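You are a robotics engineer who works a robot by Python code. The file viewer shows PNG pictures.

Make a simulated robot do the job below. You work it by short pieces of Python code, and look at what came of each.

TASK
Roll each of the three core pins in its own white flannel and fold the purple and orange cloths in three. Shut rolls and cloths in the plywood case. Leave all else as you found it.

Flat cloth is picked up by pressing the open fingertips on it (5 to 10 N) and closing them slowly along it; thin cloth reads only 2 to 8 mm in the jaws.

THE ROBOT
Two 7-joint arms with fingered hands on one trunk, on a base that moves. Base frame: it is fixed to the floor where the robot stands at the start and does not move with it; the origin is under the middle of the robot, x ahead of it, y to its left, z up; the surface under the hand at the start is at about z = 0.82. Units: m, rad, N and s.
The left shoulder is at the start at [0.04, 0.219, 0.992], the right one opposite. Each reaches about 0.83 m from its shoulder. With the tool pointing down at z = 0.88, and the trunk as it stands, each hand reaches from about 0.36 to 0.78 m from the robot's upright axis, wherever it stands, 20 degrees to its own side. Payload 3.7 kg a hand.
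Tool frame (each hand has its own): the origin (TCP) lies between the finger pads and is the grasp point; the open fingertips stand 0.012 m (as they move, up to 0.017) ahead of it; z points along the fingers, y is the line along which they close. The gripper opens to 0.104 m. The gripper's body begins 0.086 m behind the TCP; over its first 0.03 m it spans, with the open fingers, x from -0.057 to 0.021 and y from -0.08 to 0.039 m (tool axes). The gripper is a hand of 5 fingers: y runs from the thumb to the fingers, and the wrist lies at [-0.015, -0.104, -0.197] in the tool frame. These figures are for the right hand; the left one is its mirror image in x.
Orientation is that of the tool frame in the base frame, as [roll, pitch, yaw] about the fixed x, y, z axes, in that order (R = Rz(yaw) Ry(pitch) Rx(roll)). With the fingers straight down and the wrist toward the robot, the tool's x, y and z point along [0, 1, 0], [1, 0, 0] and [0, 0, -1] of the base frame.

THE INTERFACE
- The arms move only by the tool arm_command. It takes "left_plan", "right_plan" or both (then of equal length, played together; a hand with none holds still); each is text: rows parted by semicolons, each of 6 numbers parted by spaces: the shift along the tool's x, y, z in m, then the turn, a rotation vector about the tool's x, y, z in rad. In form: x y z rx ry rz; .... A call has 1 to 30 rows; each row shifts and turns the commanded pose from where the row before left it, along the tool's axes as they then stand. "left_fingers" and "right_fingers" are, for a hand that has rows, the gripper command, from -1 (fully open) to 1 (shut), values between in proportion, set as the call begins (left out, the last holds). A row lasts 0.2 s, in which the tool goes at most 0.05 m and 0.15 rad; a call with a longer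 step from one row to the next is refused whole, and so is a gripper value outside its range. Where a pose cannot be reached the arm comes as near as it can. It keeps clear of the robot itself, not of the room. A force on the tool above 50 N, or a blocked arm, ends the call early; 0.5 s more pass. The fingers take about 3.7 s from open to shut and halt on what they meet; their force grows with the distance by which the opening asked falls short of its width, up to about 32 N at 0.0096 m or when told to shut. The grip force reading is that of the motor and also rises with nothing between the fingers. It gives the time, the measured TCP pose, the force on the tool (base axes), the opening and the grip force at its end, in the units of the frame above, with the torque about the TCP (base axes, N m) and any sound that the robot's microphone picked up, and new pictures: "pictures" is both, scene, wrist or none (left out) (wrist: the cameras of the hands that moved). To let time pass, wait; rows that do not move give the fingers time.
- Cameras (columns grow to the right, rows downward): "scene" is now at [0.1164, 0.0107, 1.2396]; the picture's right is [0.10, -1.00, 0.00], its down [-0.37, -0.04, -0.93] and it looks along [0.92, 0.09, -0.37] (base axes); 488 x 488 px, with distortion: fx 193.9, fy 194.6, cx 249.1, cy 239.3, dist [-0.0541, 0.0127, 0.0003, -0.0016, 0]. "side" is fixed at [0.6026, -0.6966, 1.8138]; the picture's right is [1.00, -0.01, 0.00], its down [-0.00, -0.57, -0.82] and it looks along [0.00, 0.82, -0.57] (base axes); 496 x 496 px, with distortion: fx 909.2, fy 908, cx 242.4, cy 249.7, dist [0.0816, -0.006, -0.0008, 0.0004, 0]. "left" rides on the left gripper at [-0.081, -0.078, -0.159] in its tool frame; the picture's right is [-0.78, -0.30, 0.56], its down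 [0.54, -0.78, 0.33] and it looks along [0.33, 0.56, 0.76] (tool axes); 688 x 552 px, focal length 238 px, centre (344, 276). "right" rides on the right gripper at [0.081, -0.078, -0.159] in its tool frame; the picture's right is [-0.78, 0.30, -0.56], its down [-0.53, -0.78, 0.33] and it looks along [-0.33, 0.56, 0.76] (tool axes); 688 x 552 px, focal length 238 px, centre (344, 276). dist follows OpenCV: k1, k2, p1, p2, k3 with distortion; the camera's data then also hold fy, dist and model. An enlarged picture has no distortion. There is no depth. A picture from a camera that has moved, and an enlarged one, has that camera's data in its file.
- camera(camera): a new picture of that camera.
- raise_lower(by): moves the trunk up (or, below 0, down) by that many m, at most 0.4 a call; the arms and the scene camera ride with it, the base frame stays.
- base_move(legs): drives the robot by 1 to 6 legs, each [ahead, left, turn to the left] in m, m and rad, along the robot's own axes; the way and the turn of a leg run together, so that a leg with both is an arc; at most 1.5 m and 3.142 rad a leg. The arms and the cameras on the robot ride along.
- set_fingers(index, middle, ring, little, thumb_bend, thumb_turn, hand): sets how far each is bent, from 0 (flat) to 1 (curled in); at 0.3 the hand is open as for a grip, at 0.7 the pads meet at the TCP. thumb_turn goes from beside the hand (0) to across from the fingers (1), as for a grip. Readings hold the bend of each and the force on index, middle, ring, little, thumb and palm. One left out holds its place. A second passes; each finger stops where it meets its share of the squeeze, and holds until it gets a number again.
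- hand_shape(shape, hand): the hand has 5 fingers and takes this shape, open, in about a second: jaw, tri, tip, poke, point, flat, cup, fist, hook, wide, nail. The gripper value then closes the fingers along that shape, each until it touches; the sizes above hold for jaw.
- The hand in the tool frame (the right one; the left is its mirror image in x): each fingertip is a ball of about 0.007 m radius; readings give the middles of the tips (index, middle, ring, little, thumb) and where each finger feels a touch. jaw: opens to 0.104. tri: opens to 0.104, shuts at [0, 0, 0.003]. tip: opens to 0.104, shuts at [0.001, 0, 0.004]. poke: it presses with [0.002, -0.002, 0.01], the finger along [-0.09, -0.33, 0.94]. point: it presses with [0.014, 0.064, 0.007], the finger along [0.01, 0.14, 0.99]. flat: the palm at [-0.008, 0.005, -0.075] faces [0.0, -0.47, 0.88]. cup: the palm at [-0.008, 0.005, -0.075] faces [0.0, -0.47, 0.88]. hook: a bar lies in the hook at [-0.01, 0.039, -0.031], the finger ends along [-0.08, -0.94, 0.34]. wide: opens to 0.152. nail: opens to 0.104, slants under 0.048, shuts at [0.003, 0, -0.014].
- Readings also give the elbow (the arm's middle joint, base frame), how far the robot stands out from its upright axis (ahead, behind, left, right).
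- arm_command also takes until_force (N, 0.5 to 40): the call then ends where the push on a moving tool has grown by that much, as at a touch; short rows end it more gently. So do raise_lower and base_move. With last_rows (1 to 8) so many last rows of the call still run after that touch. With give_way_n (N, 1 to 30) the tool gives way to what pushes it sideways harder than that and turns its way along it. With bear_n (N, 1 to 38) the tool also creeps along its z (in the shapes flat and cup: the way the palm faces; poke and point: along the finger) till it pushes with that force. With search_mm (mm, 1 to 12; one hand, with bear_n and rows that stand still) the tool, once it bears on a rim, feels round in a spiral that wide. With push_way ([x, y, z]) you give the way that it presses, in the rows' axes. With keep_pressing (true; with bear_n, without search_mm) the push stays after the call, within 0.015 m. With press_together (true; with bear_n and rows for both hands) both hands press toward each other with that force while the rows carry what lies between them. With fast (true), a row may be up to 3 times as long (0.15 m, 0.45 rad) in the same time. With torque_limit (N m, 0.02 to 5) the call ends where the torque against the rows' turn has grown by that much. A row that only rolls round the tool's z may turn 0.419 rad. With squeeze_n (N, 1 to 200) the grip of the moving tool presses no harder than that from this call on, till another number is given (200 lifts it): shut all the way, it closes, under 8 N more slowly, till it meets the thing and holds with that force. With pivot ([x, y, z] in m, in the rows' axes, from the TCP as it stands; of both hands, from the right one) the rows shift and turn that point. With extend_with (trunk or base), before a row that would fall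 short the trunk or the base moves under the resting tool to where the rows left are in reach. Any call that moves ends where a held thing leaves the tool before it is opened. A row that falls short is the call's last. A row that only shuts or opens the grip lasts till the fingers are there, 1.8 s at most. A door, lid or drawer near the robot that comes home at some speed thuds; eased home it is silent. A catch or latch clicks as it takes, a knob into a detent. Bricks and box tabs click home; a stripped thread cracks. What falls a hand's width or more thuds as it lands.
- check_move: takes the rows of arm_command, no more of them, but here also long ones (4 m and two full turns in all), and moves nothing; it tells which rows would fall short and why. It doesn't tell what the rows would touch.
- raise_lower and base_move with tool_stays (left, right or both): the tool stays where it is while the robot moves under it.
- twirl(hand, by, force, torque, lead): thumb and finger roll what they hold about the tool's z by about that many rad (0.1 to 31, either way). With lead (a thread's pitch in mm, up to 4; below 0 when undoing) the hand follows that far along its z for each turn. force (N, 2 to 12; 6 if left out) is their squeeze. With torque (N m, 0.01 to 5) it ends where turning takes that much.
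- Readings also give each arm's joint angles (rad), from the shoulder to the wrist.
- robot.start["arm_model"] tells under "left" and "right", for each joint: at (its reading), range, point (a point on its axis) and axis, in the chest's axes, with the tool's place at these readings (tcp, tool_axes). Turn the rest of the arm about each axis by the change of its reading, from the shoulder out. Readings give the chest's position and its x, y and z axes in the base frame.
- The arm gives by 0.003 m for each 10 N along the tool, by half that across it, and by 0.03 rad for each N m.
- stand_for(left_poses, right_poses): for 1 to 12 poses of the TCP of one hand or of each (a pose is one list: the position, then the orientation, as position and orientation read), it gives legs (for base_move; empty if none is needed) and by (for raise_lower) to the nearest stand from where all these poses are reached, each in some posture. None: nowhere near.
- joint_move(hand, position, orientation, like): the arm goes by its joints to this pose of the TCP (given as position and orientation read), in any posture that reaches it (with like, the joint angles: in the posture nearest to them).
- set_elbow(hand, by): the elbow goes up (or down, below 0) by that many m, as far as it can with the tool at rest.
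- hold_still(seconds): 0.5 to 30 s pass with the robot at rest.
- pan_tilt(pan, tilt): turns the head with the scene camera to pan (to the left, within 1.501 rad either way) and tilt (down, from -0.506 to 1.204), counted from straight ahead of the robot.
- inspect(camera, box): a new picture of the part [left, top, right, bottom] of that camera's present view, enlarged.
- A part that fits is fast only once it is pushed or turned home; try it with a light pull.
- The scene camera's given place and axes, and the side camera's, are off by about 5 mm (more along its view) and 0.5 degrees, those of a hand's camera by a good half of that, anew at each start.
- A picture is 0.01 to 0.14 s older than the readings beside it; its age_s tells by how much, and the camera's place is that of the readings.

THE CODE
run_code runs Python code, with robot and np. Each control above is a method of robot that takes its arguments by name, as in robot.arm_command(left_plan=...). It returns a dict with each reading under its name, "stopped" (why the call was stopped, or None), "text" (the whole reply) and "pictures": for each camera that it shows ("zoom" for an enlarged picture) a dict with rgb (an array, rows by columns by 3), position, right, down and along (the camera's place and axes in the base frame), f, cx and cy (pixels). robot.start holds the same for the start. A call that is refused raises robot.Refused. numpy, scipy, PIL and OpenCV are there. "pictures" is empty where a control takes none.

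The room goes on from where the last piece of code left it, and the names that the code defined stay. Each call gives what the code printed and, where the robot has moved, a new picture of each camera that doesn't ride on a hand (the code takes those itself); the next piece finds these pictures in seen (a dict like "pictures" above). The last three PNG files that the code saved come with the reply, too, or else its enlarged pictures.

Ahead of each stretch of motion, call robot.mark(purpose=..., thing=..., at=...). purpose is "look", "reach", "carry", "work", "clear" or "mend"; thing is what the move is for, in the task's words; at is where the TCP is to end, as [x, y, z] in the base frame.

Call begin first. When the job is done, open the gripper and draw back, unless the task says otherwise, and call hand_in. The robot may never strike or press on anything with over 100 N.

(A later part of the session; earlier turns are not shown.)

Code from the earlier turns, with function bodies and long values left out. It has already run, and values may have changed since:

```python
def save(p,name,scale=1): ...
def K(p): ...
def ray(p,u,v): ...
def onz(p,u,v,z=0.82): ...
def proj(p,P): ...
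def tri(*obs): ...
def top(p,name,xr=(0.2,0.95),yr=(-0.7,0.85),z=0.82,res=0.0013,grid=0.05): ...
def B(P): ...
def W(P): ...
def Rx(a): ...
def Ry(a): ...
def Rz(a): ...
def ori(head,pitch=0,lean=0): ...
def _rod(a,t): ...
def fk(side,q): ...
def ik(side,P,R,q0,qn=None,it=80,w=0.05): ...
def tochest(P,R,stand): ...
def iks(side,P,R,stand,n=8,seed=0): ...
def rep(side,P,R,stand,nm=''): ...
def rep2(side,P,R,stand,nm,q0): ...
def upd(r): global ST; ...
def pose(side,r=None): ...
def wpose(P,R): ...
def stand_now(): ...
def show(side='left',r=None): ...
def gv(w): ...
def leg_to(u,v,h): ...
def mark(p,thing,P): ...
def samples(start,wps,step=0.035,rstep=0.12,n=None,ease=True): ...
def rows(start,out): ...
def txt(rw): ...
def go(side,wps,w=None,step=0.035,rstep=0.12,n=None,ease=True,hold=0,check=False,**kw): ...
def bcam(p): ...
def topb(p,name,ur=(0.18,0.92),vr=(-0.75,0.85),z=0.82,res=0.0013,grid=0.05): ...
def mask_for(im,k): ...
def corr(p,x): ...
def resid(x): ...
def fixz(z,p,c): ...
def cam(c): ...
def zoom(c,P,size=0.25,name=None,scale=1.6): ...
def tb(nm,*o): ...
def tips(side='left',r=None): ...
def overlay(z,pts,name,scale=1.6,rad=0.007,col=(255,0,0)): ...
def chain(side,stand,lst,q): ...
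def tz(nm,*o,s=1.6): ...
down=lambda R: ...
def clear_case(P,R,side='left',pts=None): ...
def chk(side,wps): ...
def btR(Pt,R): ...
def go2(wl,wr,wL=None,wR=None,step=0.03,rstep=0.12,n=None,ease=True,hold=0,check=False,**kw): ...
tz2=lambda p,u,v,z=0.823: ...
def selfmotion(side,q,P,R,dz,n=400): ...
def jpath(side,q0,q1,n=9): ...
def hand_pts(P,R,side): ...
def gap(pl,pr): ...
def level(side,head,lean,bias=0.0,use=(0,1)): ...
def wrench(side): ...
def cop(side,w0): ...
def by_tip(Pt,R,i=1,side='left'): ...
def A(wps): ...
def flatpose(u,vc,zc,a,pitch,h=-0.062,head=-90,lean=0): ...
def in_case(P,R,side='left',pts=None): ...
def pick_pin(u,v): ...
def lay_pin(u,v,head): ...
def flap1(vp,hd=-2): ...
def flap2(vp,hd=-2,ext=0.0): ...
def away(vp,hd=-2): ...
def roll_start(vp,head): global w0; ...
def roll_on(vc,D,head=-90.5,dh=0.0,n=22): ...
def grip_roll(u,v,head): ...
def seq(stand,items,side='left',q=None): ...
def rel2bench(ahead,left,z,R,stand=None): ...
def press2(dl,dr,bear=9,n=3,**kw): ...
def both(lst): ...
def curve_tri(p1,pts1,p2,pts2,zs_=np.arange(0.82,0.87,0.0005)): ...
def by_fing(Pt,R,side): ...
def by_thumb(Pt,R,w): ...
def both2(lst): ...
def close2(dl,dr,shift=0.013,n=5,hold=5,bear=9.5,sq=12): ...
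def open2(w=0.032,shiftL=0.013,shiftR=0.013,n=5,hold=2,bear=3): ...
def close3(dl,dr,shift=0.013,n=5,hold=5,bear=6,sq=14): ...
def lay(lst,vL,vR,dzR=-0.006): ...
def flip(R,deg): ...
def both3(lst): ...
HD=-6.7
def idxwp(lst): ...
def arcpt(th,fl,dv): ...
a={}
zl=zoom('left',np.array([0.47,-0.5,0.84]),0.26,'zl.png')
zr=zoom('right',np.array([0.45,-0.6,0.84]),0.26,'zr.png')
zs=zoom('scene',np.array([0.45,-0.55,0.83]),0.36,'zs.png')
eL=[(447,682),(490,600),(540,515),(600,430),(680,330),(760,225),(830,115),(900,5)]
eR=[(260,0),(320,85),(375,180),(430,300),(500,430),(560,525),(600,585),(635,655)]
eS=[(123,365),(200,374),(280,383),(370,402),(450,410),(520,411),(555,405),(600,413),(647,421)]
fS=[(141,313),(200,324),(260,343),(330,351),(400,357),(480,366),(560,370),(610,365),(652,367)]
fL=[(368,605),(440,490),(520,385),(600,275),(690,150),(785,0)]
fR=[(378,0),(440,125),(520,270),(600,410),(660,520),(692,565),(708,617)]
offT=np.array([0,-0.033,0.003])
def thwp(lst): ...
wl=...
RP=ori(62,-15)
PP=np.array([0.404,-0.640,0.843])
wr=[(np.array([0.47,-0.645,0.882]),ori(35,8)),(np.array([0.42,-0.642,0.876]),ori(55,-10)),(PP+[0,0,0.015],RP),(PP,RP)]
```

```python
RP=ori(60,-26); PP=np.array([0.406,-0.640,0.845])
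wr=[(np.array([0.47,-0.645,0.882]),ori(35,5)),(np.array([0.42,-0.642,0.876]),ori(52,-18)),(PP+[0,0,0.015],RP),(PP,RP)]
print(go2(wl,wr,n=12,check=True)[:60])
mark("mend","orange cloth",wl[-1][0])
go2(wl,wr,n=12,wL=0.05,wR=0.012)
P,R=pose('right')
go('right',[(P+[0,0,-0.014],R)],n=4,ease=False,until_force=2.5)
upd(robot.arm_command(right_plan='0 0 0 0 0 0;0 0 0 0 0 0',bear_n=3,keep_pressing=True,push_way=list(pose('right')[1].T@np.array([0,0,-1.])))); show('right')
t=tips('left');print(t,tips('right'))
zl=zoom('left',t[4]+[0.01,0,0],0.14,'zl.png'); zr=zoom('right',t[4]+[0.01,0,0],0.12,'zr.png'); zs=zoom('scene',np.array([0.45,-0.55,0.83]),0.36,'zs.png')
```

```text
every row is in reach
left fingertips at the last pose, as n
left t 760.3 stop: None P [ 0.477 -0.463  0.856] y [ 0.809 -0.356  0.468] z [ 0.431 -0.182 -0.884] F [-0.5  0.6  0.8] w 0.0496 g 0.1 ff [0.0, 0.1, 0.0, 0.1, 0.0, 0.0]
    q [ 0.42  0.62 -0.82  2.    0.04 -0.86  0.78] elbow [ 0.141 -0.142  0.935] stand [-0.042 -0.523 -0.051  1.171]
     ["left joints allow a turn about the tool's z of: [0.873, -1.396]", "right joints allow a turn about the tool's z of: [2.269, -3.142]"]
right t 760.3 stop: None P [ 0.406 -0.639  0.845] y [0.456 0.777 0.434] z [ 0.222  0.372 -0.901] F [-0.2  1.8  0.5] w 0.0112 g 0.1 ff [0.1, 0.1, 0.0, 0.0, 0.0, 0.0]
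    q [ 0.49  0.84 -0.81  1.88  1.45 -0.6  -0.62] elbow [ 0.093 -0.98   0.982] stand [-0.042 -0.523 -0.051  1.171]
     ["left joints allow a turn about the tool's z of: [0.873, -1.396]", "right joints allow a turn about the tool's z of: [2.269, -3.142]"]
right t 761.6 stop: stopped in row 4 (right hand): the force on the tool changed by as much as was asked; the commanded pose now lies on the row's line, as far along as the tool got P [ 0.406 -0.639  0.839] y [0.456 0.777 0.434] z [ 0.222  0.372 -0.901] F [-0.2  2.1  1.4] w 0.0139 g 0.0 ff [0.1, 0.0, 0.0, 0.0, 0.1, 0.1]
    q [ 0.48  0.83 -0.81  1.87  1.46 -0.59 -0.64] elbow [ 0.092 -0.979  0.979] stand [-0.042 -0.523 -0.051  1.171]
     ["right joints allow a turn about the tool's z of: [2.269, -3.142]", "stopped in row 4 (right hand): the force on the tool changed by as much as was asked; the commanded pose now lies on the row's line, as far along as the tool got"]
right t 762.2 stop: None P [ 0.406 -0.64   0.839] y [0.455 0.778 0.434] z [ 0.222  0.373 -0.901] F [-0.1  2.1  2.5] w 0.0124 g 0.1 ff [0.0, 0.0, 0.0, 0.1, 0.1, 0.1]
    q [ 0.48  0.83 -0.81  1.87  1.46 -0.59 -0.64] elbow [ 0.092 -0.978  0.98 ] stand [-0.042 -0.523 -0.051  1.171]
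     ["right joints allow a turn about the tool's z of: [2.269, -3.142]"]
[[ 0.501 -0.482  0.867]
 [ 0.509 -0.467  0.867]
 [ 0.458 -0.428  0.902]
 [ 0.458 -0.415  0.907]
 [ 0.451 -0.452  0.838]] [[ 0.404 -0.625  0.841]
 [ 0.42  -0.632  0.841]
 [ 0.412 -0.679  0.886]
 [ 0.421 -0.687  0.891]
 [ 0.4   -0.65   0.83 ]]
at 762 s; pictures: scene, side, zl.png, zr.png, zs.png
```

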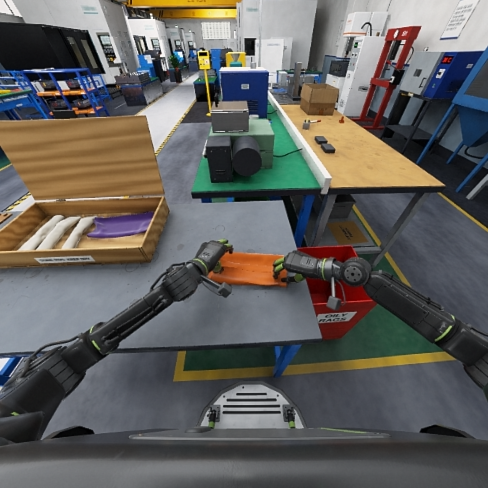

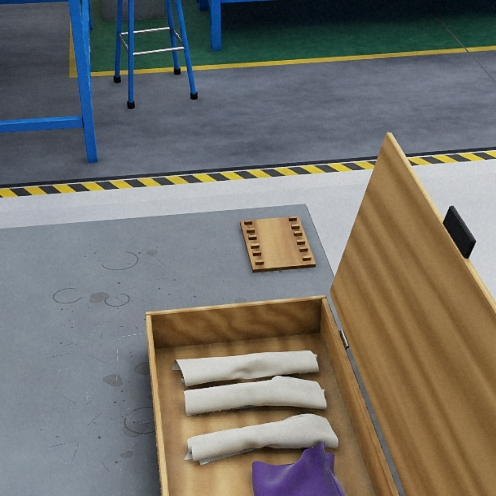

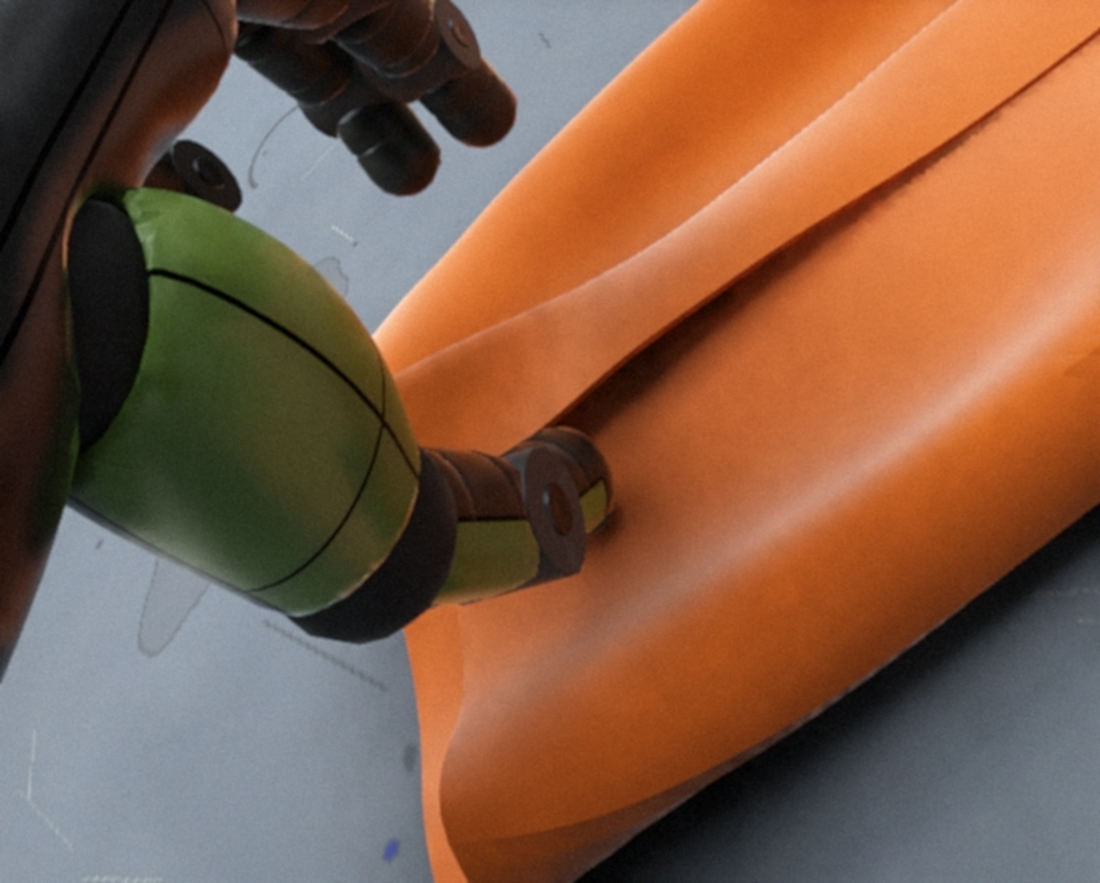

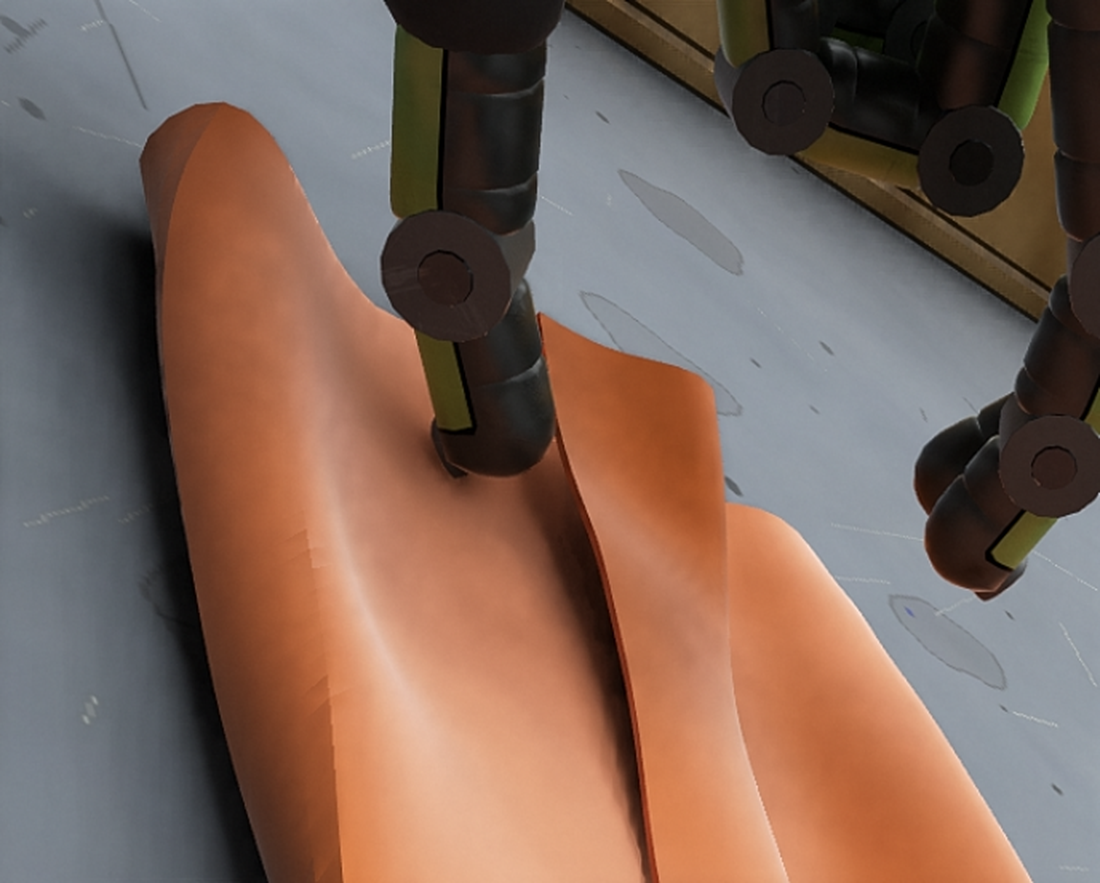

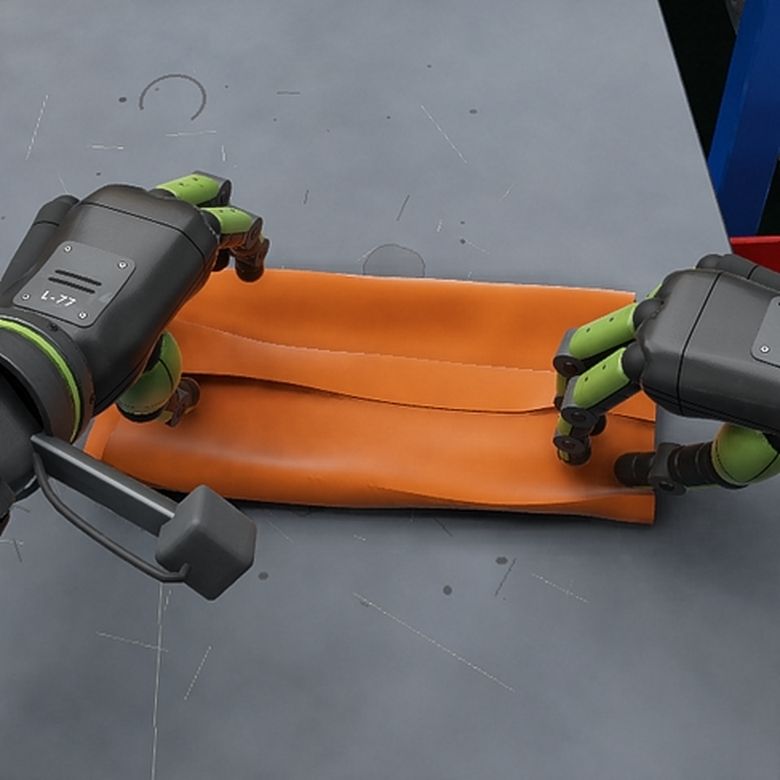

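```python
eR=[(541,318),(558,430),(585,510),(612,600),(632,700),(652,860)]
curve_tri(zl,[(515,447),(555,418),(600,378),(660,332),(740,275)],zr,eR,zs_=np.arange(0.815,0.87,0.0003))
tz('thumb',(zl,558,480),(zr,497,417)); tz('idx',(zl,477,108),(zr,972,545))
```

```text
[ 0.493 -0.441  0.817] 10.2
[ 0.484 -0.452  0.823] 15.0
[ 0.47  -0.464  0.834] 50.8
[ 0.458 -0.476  0.841] 67.6
[ 0.485 -0.494  0.815] 35.0
thumb [ 0.453 -0.449  0.838] [0.001, 0.001]
idx [ 0.505 -0.481  0.866] [0.0019, 0.0019]
at 762 s; pictures: none, as the robot has not moved
```

```python
z2=zoom('scene',np.array([0.465,-0.47,0.84]),0.12,'z2.png')
eS=[(180,374),(230,376),(280,383),(330,395),(400,406)]
curve_tri(zr,eR,zs,eS,zs_=np.arange(0.815,0.87,0.0003))
tz('idx',(zs,250,266),(zr,972,545))
```

```text
[ 0.449 -0.45   0.853] 0.2
[ 0.454 -0.46   0.844] 0.1
[ 0.453 -0.475  0.842] 0.1
[ 0.448 -0.497  0.843] 0.0
[ 0.438 -0.524  0.846] 0.1
[ 0.438 -0.542  0.838] 0.0
idx [ 0.5   -0.484  0.866] [0.0004, 0.0004]
at 762 s; pictures: z2.png
```

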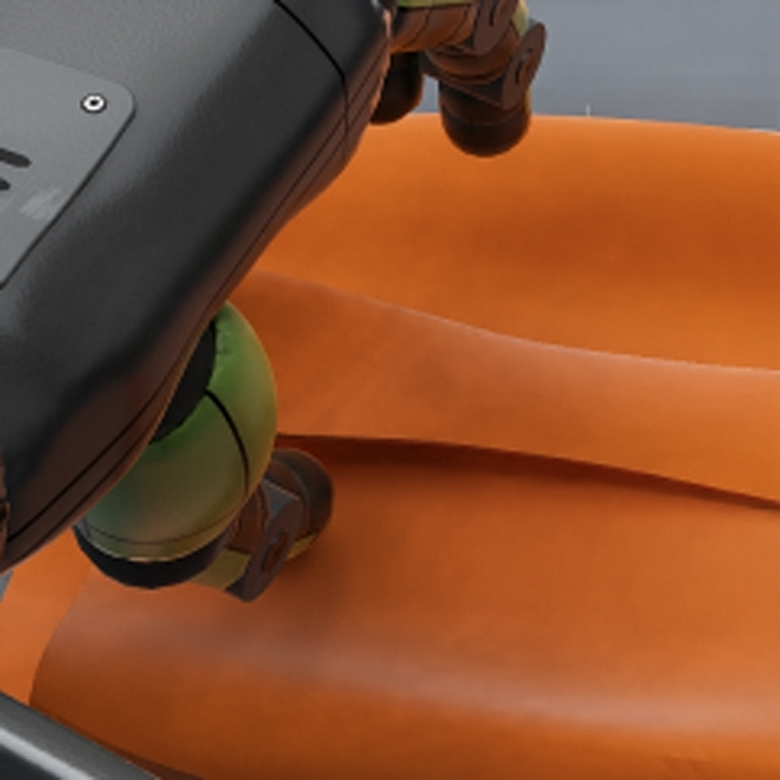

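```python
P,R=pose('left'); offT=R.T@(tips('left')[4]-P); print(offT)
wp=thwp([((0.456,-0.454,0.8365),-24,-28),((0.468,-0.456,0.8365),-24,-27),((0.482,-0.455,0.8385),-24,-20)])
mark("mend","orange cloth",wp[-1][0])
go('left',wp,n=6)
t=tips('left');print(t[4])
zl=zoom('left',t[4],0.16,'zl.png'); zr=zoom('right',t[4]+[0.0,-0.01,0],0.14,'zr.png')
```

```text
[-0.    -0.034  0.002]
left t 764.0 stop: None P [ 0.51  -0.467  0.852] y [ 0.858 -0.382  0.343] z [ 0.313 -0.142 -0.939] F [-0.6  0.4  0.7] w 0.0498 g 0.0 ff [0.0, 0.0, 0.1, 0.0, 0.0, 0.1]
    q [ 0.6   0.58 -0.87  1.86  0.27 -0.94  0.67] elbow [ 0.185 -0.158  0.954] stand [-0.042 -0.523 -0.051  1.171]
     ["left joints allow a turn about the tool's z of: [3.665, -1.92]"]
[ 0.482 -0.455  0.839]
at 764 s; pictures: scene, side, zl.png, zr.png
```

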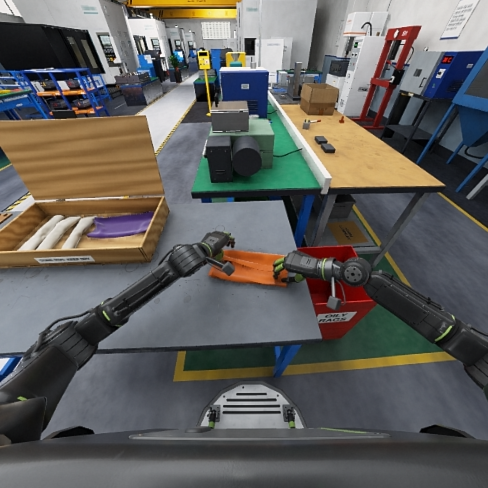

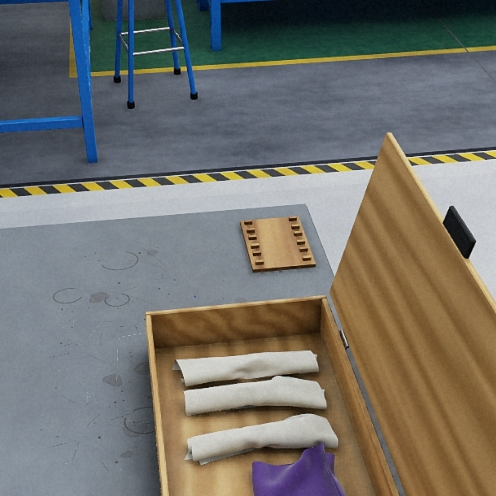

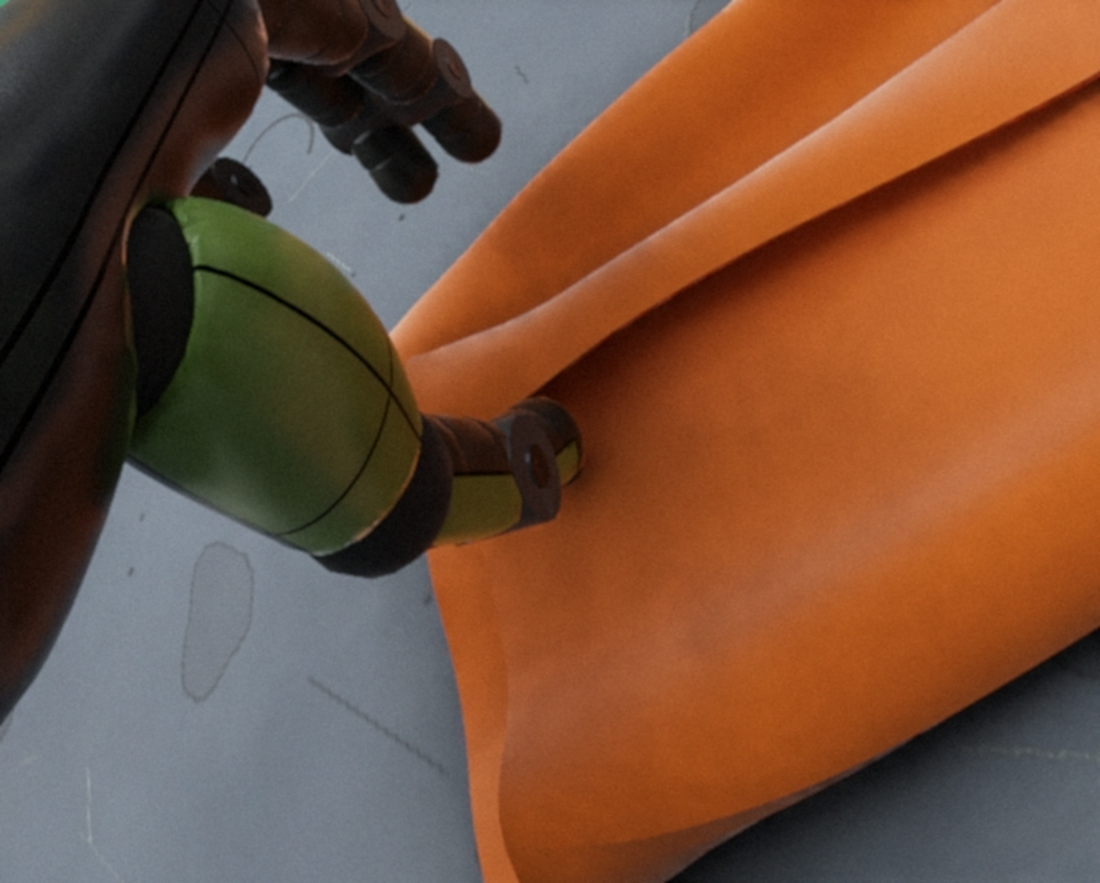

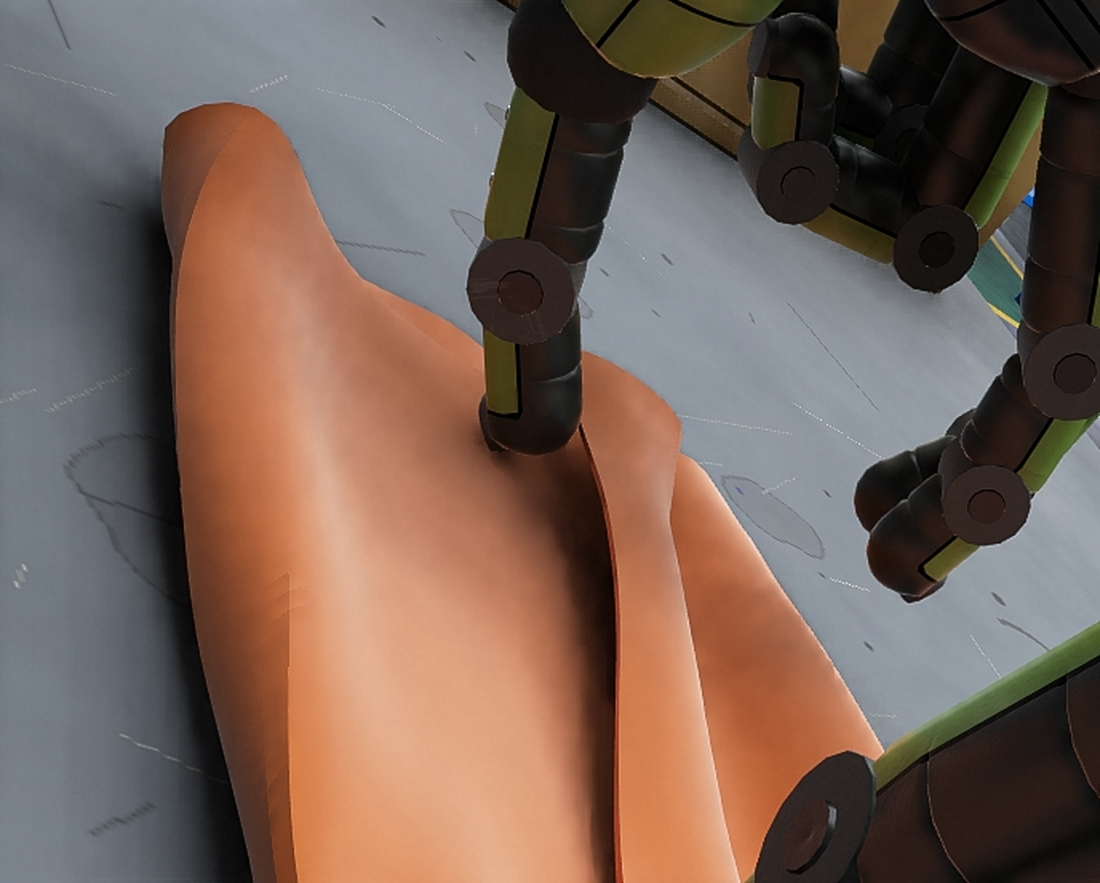

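```python
zs=zoom('scene',np.array([0.47,-0.52,0.84]),0.24,'zs.png')
```

```text
at 764 s; pictures: zs.png
```

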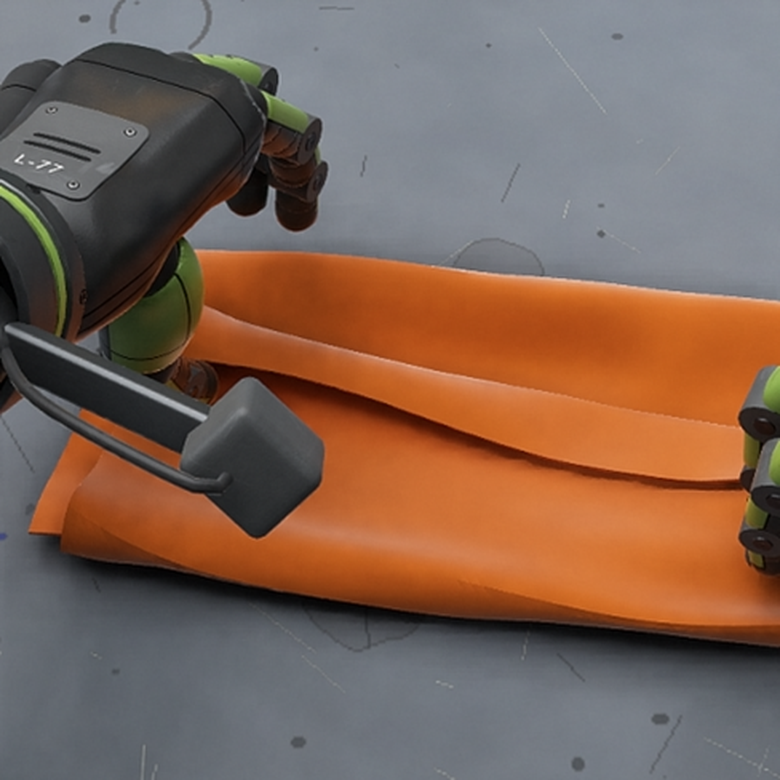

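```python
eS=[(185,358),(250,366),(320,382),(400,408),(480,438),(560,462),(650,478),(740,483)]
eR=[(582,428),(602,490),(614,550),(618,620),(617,720),(618,860)]
curve_tri(zr,eR,zs,eS,zs_=np.arange(0.815,0.87,0.0003))
eL=[(500,418),(540,388),(600,342),(680,292),(780,235),(900,175),(1090,80)]
print();curve_tri(zl,eL,zs,eS,zs_=np.arange(0.815,0.87,0.0003))
fS=[(205,306),(250,325),(320,343),(400,363),(500,385),(600,403),(740,428)]
fR=[(681,430),(672,510),(683,600),(700,700),(722,800)]
print();curve_tri(zr,fR,zs,fS,zs_=np.arange(0.815,0.87,0.0003))
tz('idx',(zs,297,210),(zr,908,555));tz('idx',(zs,297,210),(zl,467,130)); print(tips('left')[[0,4]])
```

```text
[ 0.481 -0.469  0.844] 0.0
[ 0.473 -0.49   0.846] 0.1
[ 0.46  -0.515  0.85 ] 0.1
[ 0.442 -0.542  0.855] 0.0
[ 0.441 -0.554  0.849] 0.1
[ 0.441 -0.569  0.84 ] 0.0

[ 0.466 -0.458  0.87 ] 6.2
[ 0.464 -0.466  0.87 ] 5.7
[ 0.462 -0.477  0.87 ] 5.4
[ 0.457 -0.49   0.87 ] 5.0
[ 0.451 -0.505  0.87 ] 4.9
[ 0.444 -0.521  0.87 ] 3.7
[ 0.433 -0.542  0.87 ] 5.9

[ 0.479 -0.488  0.859] 0.1
[ 0.49  -0.487  0.847] 0.2
[ 0.486 -0.505  0.842] 0.1
[ 0.48  -0.526  0.84 ] 0.0
[ 0.475 -0.546  0.838] 0.1
idx [ 0.533 -0.489  0.858] [0.0009, 0.0009]
idx [ 0.518 -0.488  0.874] [0.002, 0.002]
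[[ 0.535 -0.488  0.859]
 [ 0.482 -0.455  0.839]]
at 764 s; pictures: none, as the robot has not moved
```

```python
wp=thwp([((0.485,-0.459,0.843),-24,-21),((0.491,-0.465,0.848),-24,-22)])
mark("mend","orange cloth",wp[-1][0])
go('left',wp,n=4)
t=tips('left');print(t[4])
zl=zoom('left',t[4],0.16,'zl.png'); zr=zoom('right',t[4]+[0.0,-0.01,0],0.14,'zr.png'); zs=zoom('scene',np.array([0.47,-0.52,0.84]),0.3,'zs.png')
```

```text
left t 765.3 stop: None P [ 0.518 -0.477  0.863] y [ 0.846 -0.379  0.374] z [ 0.343 -0.15  -0.927] F [-0.5  0.7  0.4] w 0.0498 g 0.0 ff [0.1, 0.1, 0.0, 0.1, 0.0, 0.0]
    q [ 0.62  0.55 -0.87  1.84  0.25 -0.94  0.67] elbow [ 0.19  -0.166  0.952] stand [-0.042 -0.523 -0.051  1.171]
     ["left joints allow a turn about the tool's z of: [3.665, -1.92]"]
[ 0.491 -0.465  0.848]
at 765 s; pictures: scene, side, zl.png, zr.png, zs.png
```

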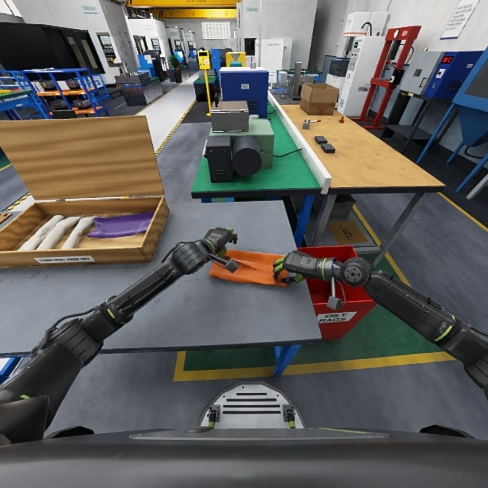

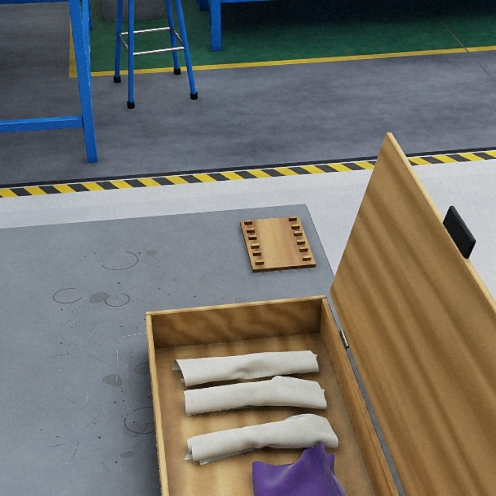

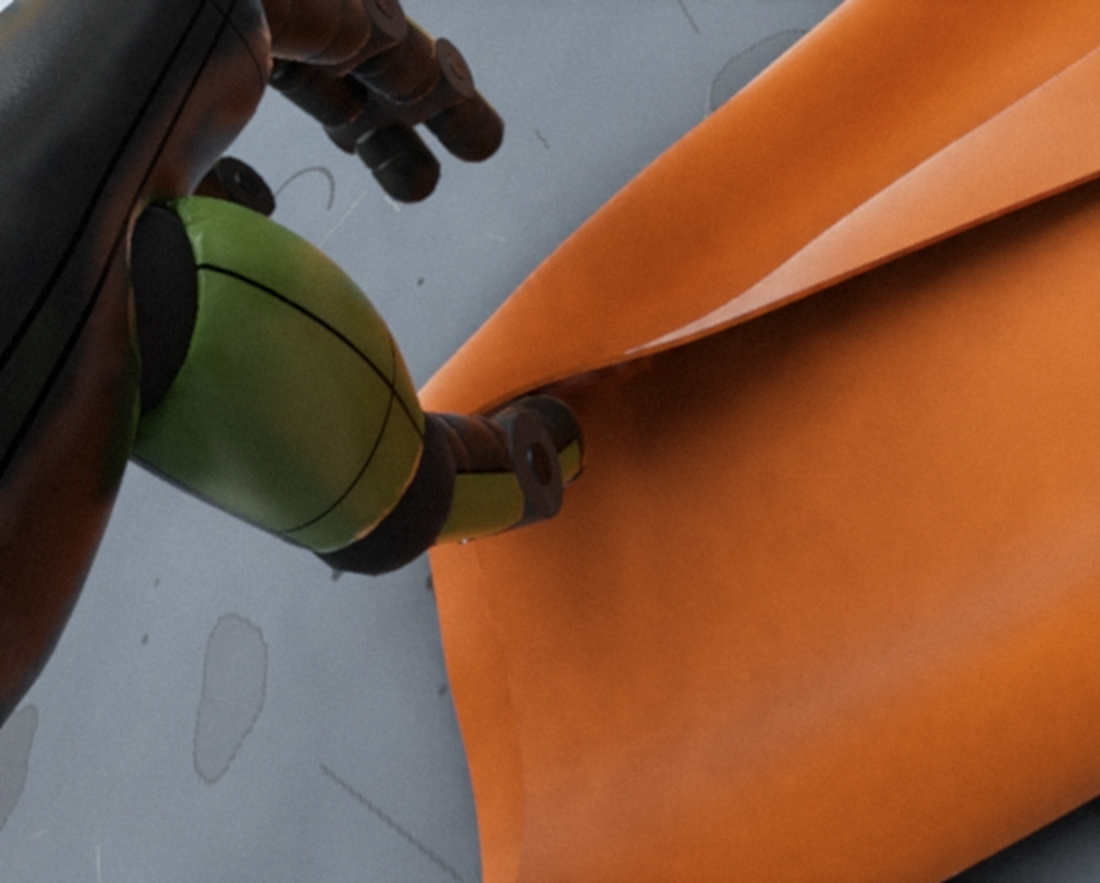

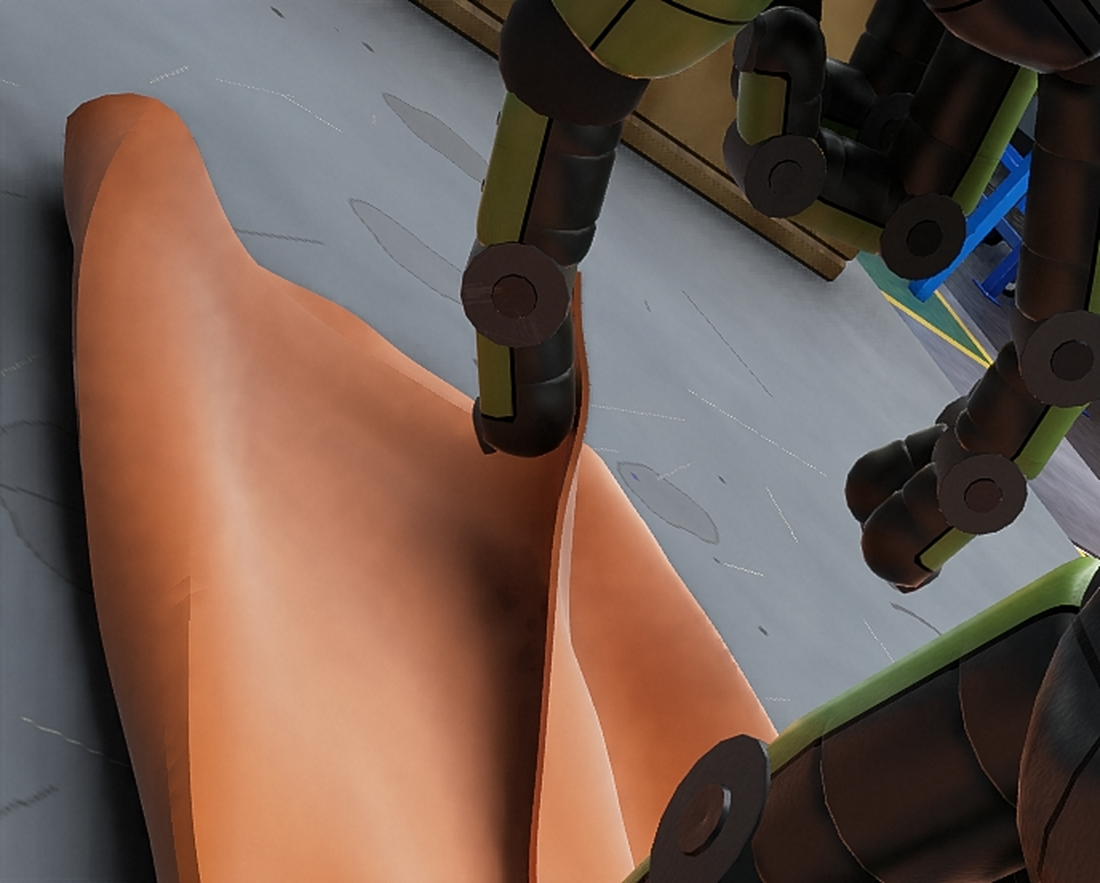

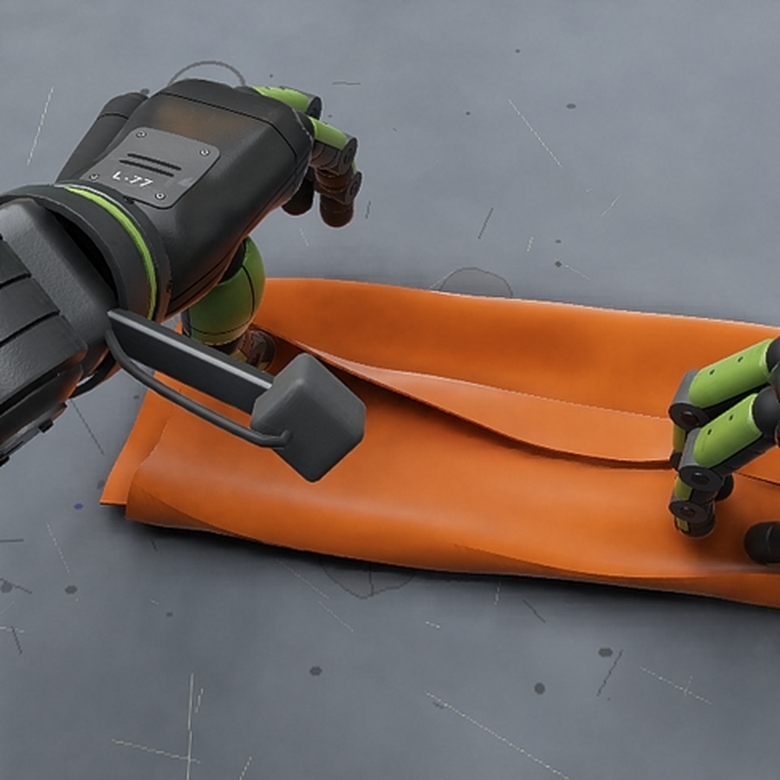

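```python
wp=thwp([((0.502,-0.468,0.848),-24,-12),((0.516,-0.472,0.847),-24,-2)])
mark("mend","orange cloth",wp[-1][0])
go('left',wp,n=5)
t=tips('left');print(t[4])
zl=zoom('left',t[4]+[-0.01,-0.03,-0.01],0.24,'zl.png'); zr=zoom('right',t[4]+[-0.02,-0.03,-0.01],0.2,'zr.png'); zs=zoom('scene',np.array([0.47,-0.53,0.84]),0.32,'zs.png')
```

```text
left t 766.8 stop: None P [ 0.547 -0.486  0.851] y [ 0.912 -0.408  0.039] z [ 0.034 -0.019 -0.999] F [-0.7 -0.2 -0.2] w 0.0498 g 0.0 ff [0.0, 0.0, 0.0, 0.0, 0.0, 0.0]
    q [ 0.88  0.4  -0.93  1.52  0.6  -1.19  0.48] elbow [ 0.253 -0.215  0.989] stand [-0.042 -0.523 -0.051  1.171]
     ["left joints allow a turn about the tool's z of: [1.571, -2.094]"]
[ 0.516 -0.473  0.847]
at 767 s; pictures: scene, side, zl.png, zr.png, zs.png
```

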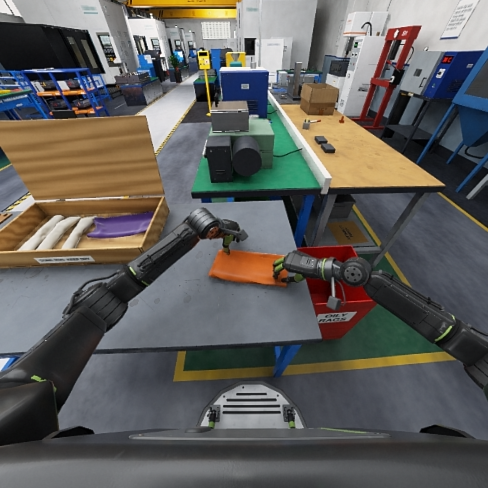

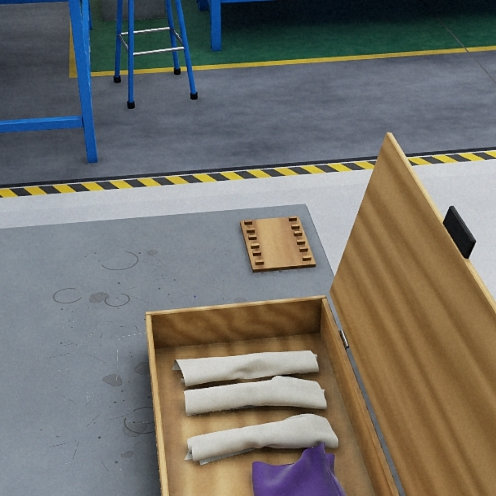

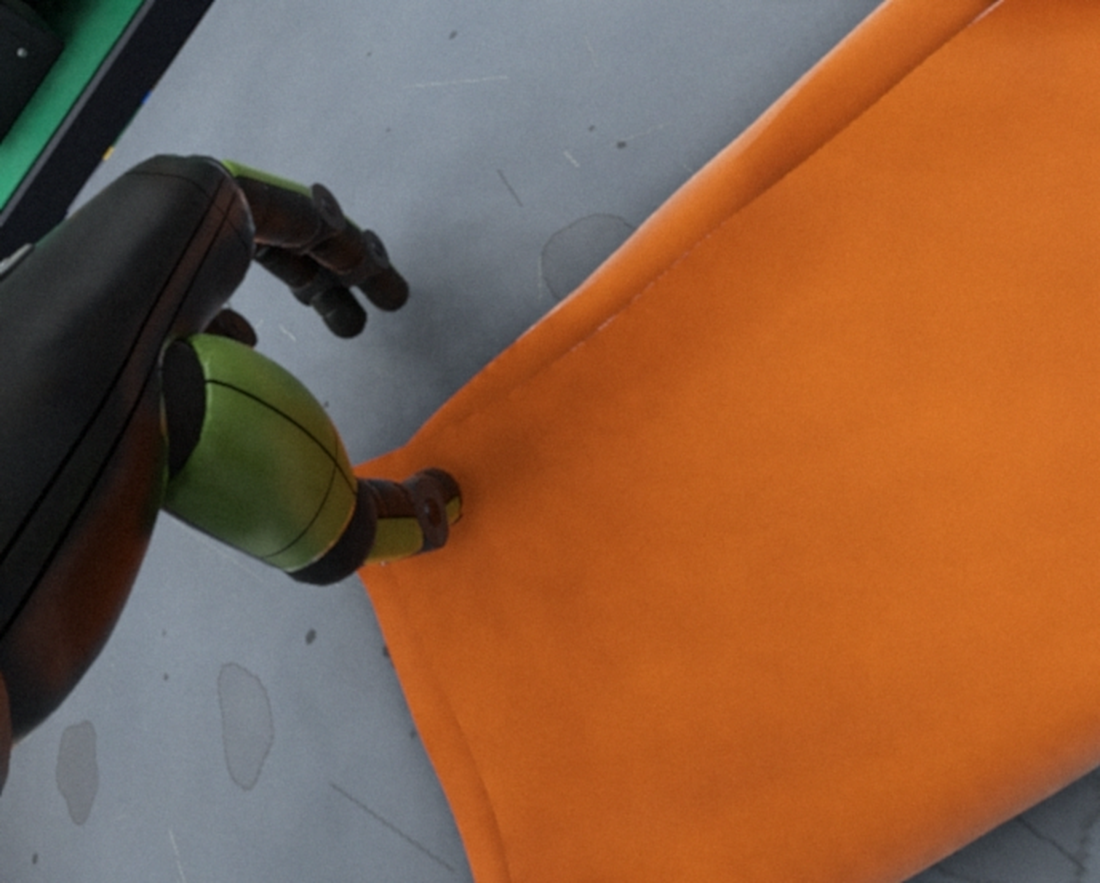

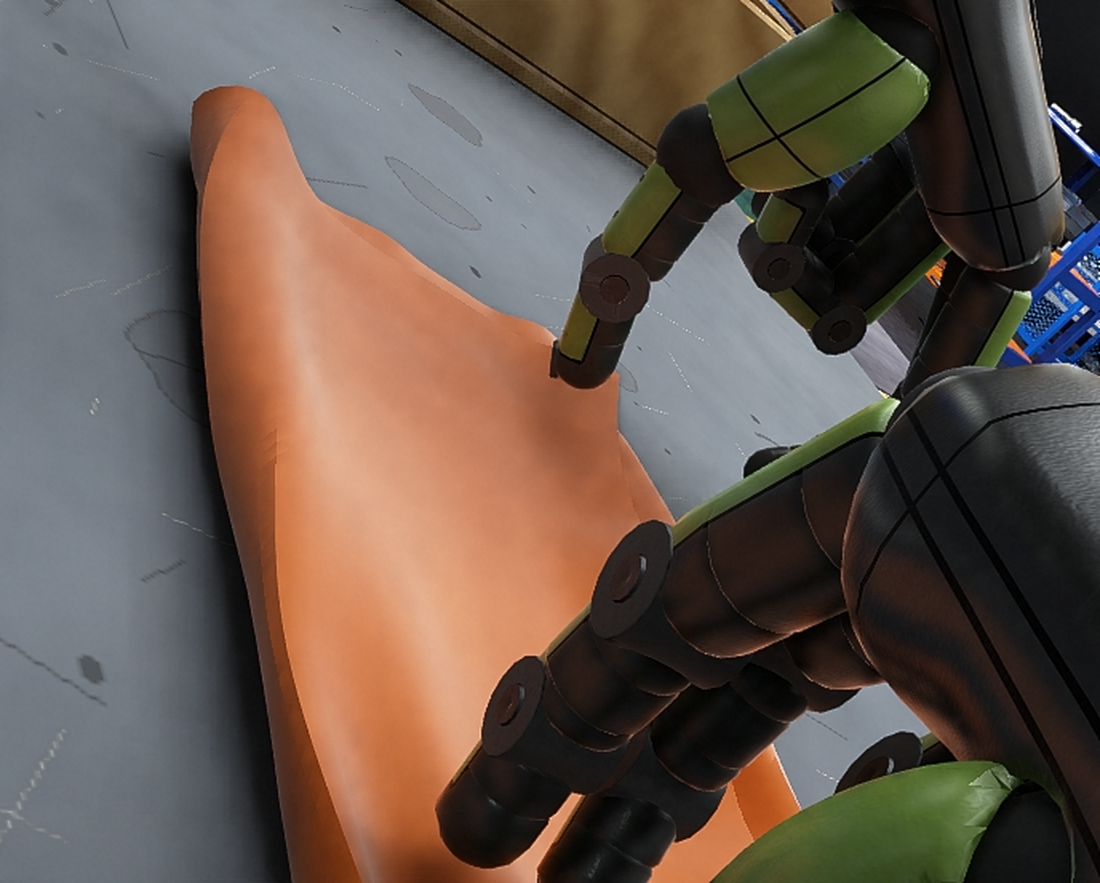

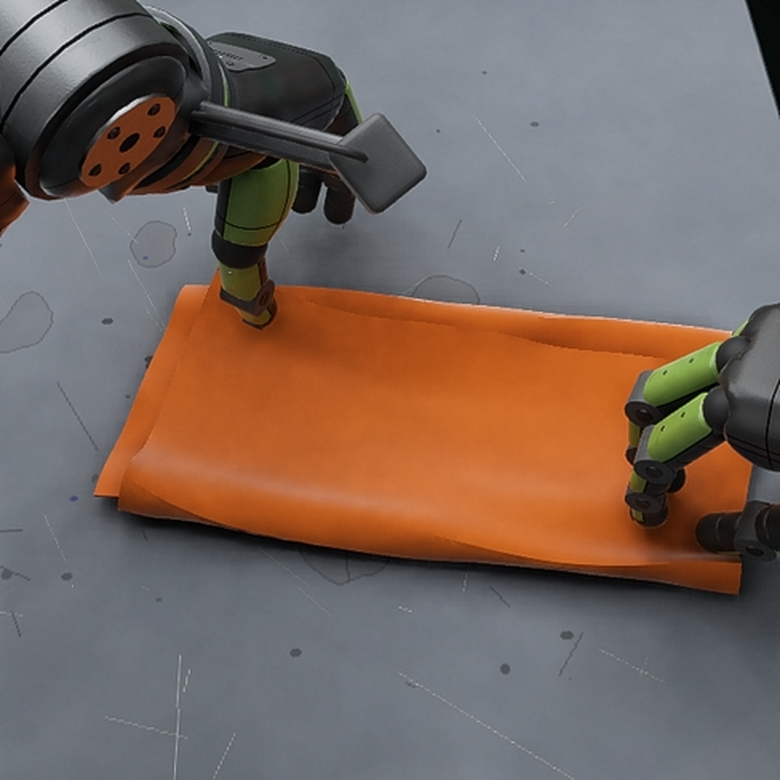

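```python
print([B(onz(zs,x/1.6,y/1.6,0.834)).round(3) for x,y in [(181,287),(300,287),(440,301),(600,319),(730,331)]])
print([B(onz(zs,x/1.6,y/1.6,0.832)).round(3) for x,y in [(218,276),(340,310),(500,332),(660,358)]])
print([B(onz(zs,x/1.6,y/1.6,0.826)).round(3) for x,y in [(120,512),(350,550),(560,572),(738,592)]])
RL=ori(-18+HD,1.2); RR=ori(18+HD,1.9)
PL=np.array([0.530-0.015+0.002,-0.466,0.852]); PR=np.array([0.508-0.015,-0.638,0.846])
pl,rl=pose('left'); pr,rr=pose('right')
wl=[(pl+[-0.012,0.008,0.012],RL),(PL+[0,0,0.012],RL)]
wr=[(pr+[0.002,0,0.022],ori(54,-22)),(np.array([0.455,-0.639,0.875]),ori(28,-6)),(PR+[0,0,0.012],RR)]
n=9
print([gap(a,b)[0] for a,b in zip(samples(pose('left'),wl,0.03,0.12,n,True),samples(pose('right'),wr,0.03,0.12,n,True))])
print(go2(wl,wr,n=n,check=True))
```

```text
[array([ 0.537, -0.437,  0.834]), array([ 0.534, -0.49 ,  0.834]), array([ 0.523, -0.552,  0.834]), array([ 0.509, -0.621,  0.834]), array([ 0.499, -0.676,  0.834])]
[array([ 0.544, -0.453,  0.832]), array([ 0.522, -0.507,  0.832]), array([ 0.505, -0.577,  0.832]), array([ 0.487, -0.644,  0.832])]
[array([ 0.426, -0.418,  0.826]), array([ 0.404, -0.51 ,  0.826]), array([ 0.39 , -0.591,  0.826]), array([ 0.378, -0.659,  0.826])]
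[0.113, 0.105, 0.1, 0.098, 0.1, 0.081, 0.049, 0.026, 0.017]
every row is in reach
left fingertips at the last pose, as now bent (base frame): [[0.607, -0.403, 0.859], [0.612, -0.386, 0.859], [0.581, -0.36, 0.919], [0.583, -0.349, 0.926], [0.547, -0.376, 0.862]]
right fingertips at the last pose, as now bent (base frame): [[0.588, -0.547, 0.853], [0.595, -0.564, 0.853], [0.584, -0.585, 0.914], [0.587, -0.596, 0.92], [0.567, -0.564, 0.855]]
at 767 s; pictures: scene, side
```

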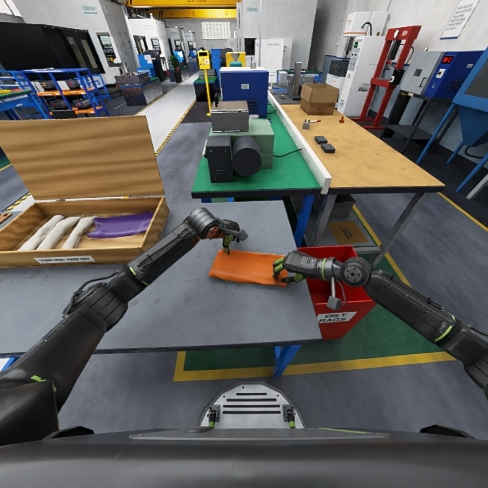

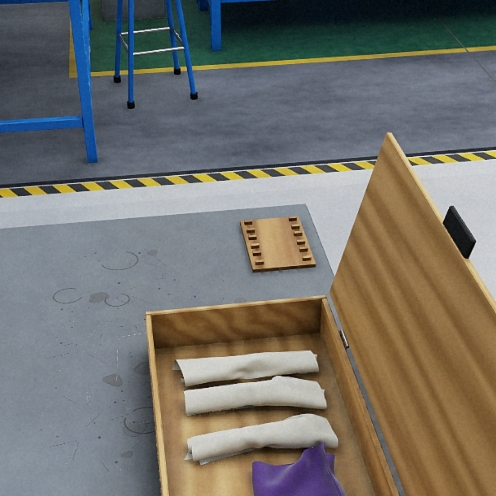

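```python
HD=-9.0; ax=np.array([np.cos(np.radians(HD)),np.sin(np.radians(HD)),0]); lat=np.array([-ax[1],ax[0],0])
RL=ori(-21+HD,1.2); RR=ori(21+HD,1.9)
PL=np.array([0.536-0.015+0.003,-0.473,0.852]); PR=np.array([0.506-0.015,-0.645,0.846])
wl=[(pl+[-0.010,0.005,0.012],RL),(PL+[0,0,0.012],RL)]
wr=[(pr+[0.002,0,0.022],ori(54,-22)),(np.array([0.455,-0.643,0.875]),ori(28,-6)),(PR+[0,0,0.012],RR)]
print([gap(a,b)[0] for a,b in zip(samples(pose('left'),wl,0.03,0.12,n,True),samples(pose('right'),wr,0.03,0.12,n,True))])
mark("reach","orange cloth",PL)
go2(wl,wr,n=10,wL=0.042,wR=0.042)
tl=tips('left');tr=tips('right');print(tl[[0,1,4]],tr[[0,1,4]])
zl=zoom('left',pose('left')[0]+[0,0,-0.025],0.14,'zl.png'); zr=zoom('right',pose('right')[0]+[0,0,-0.025],0.14,'zr.png'); zs=zoom('scene',np.array([0.47,-0.55,0.84]),0.34,'zs.png')
```

```text
[0.113, 0.105, 0.101, 0.1, 0.103, 0.092, 0.06, 0.038, 0.029]
left t 769.5 stop: None P [ 0.525 -0.472  0.864] y [ 0.869 -0.494 -0.027] z [-0.022  0.015 -1.   ] F [-0.3 -0.2 -0.1] w 0.0418 g 0.0 ff [0.0, 0.0, 0.0, 0.1, 0.1, 0.1]
    q [ 0.89  0.45 -0.92  1.59  0.72 -1.26  0.38] elbow [ 0.252 -0.198  0.998] stand [-0.042 -0.523 -0.051  1.171]
     ["left joints allow a turn about the tool's z of: [1.745, -2.443]", "right joints allow a turn about the tool's z of: [1.047, -2.094]"]
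right t 769.5 stop: None P [ 0.49  -0.644  0.858] y [ 0.977  0.211 -0.037] z [-0.036 -0.008 -0.999] F [-0.2 -0.3  0.3] w 0.0445 g 0.2 ff [0.0, 0.0, 0.1, 0.0, 0.1, 0.1]
    q [ 0.77  0.42 -0.82  1.72  0.52 -1.42  0.58] elbow [ 0.197 -0.876  0.969] stand [-0.042 -0.523 -0.051  1.171]
     ["left joints allow a turn about the tool's z of: [1.745, -2.443]", "right joints allow a turn about the tool's z of: [1.047, -2.094]"]
[[ 0.545 -0.492  0.859]
 [ 0.554 -0.478  0.859]
 [ 0.5   -0.458  0.862]] [[ 0.516 -0.63   0.853]
 [ 0.521 -0.646  0.853]
 [ 0.462 -0.649  0.856]]
at 769 s; pictures: scene, side, zl.png, zr.png, zs.png
```

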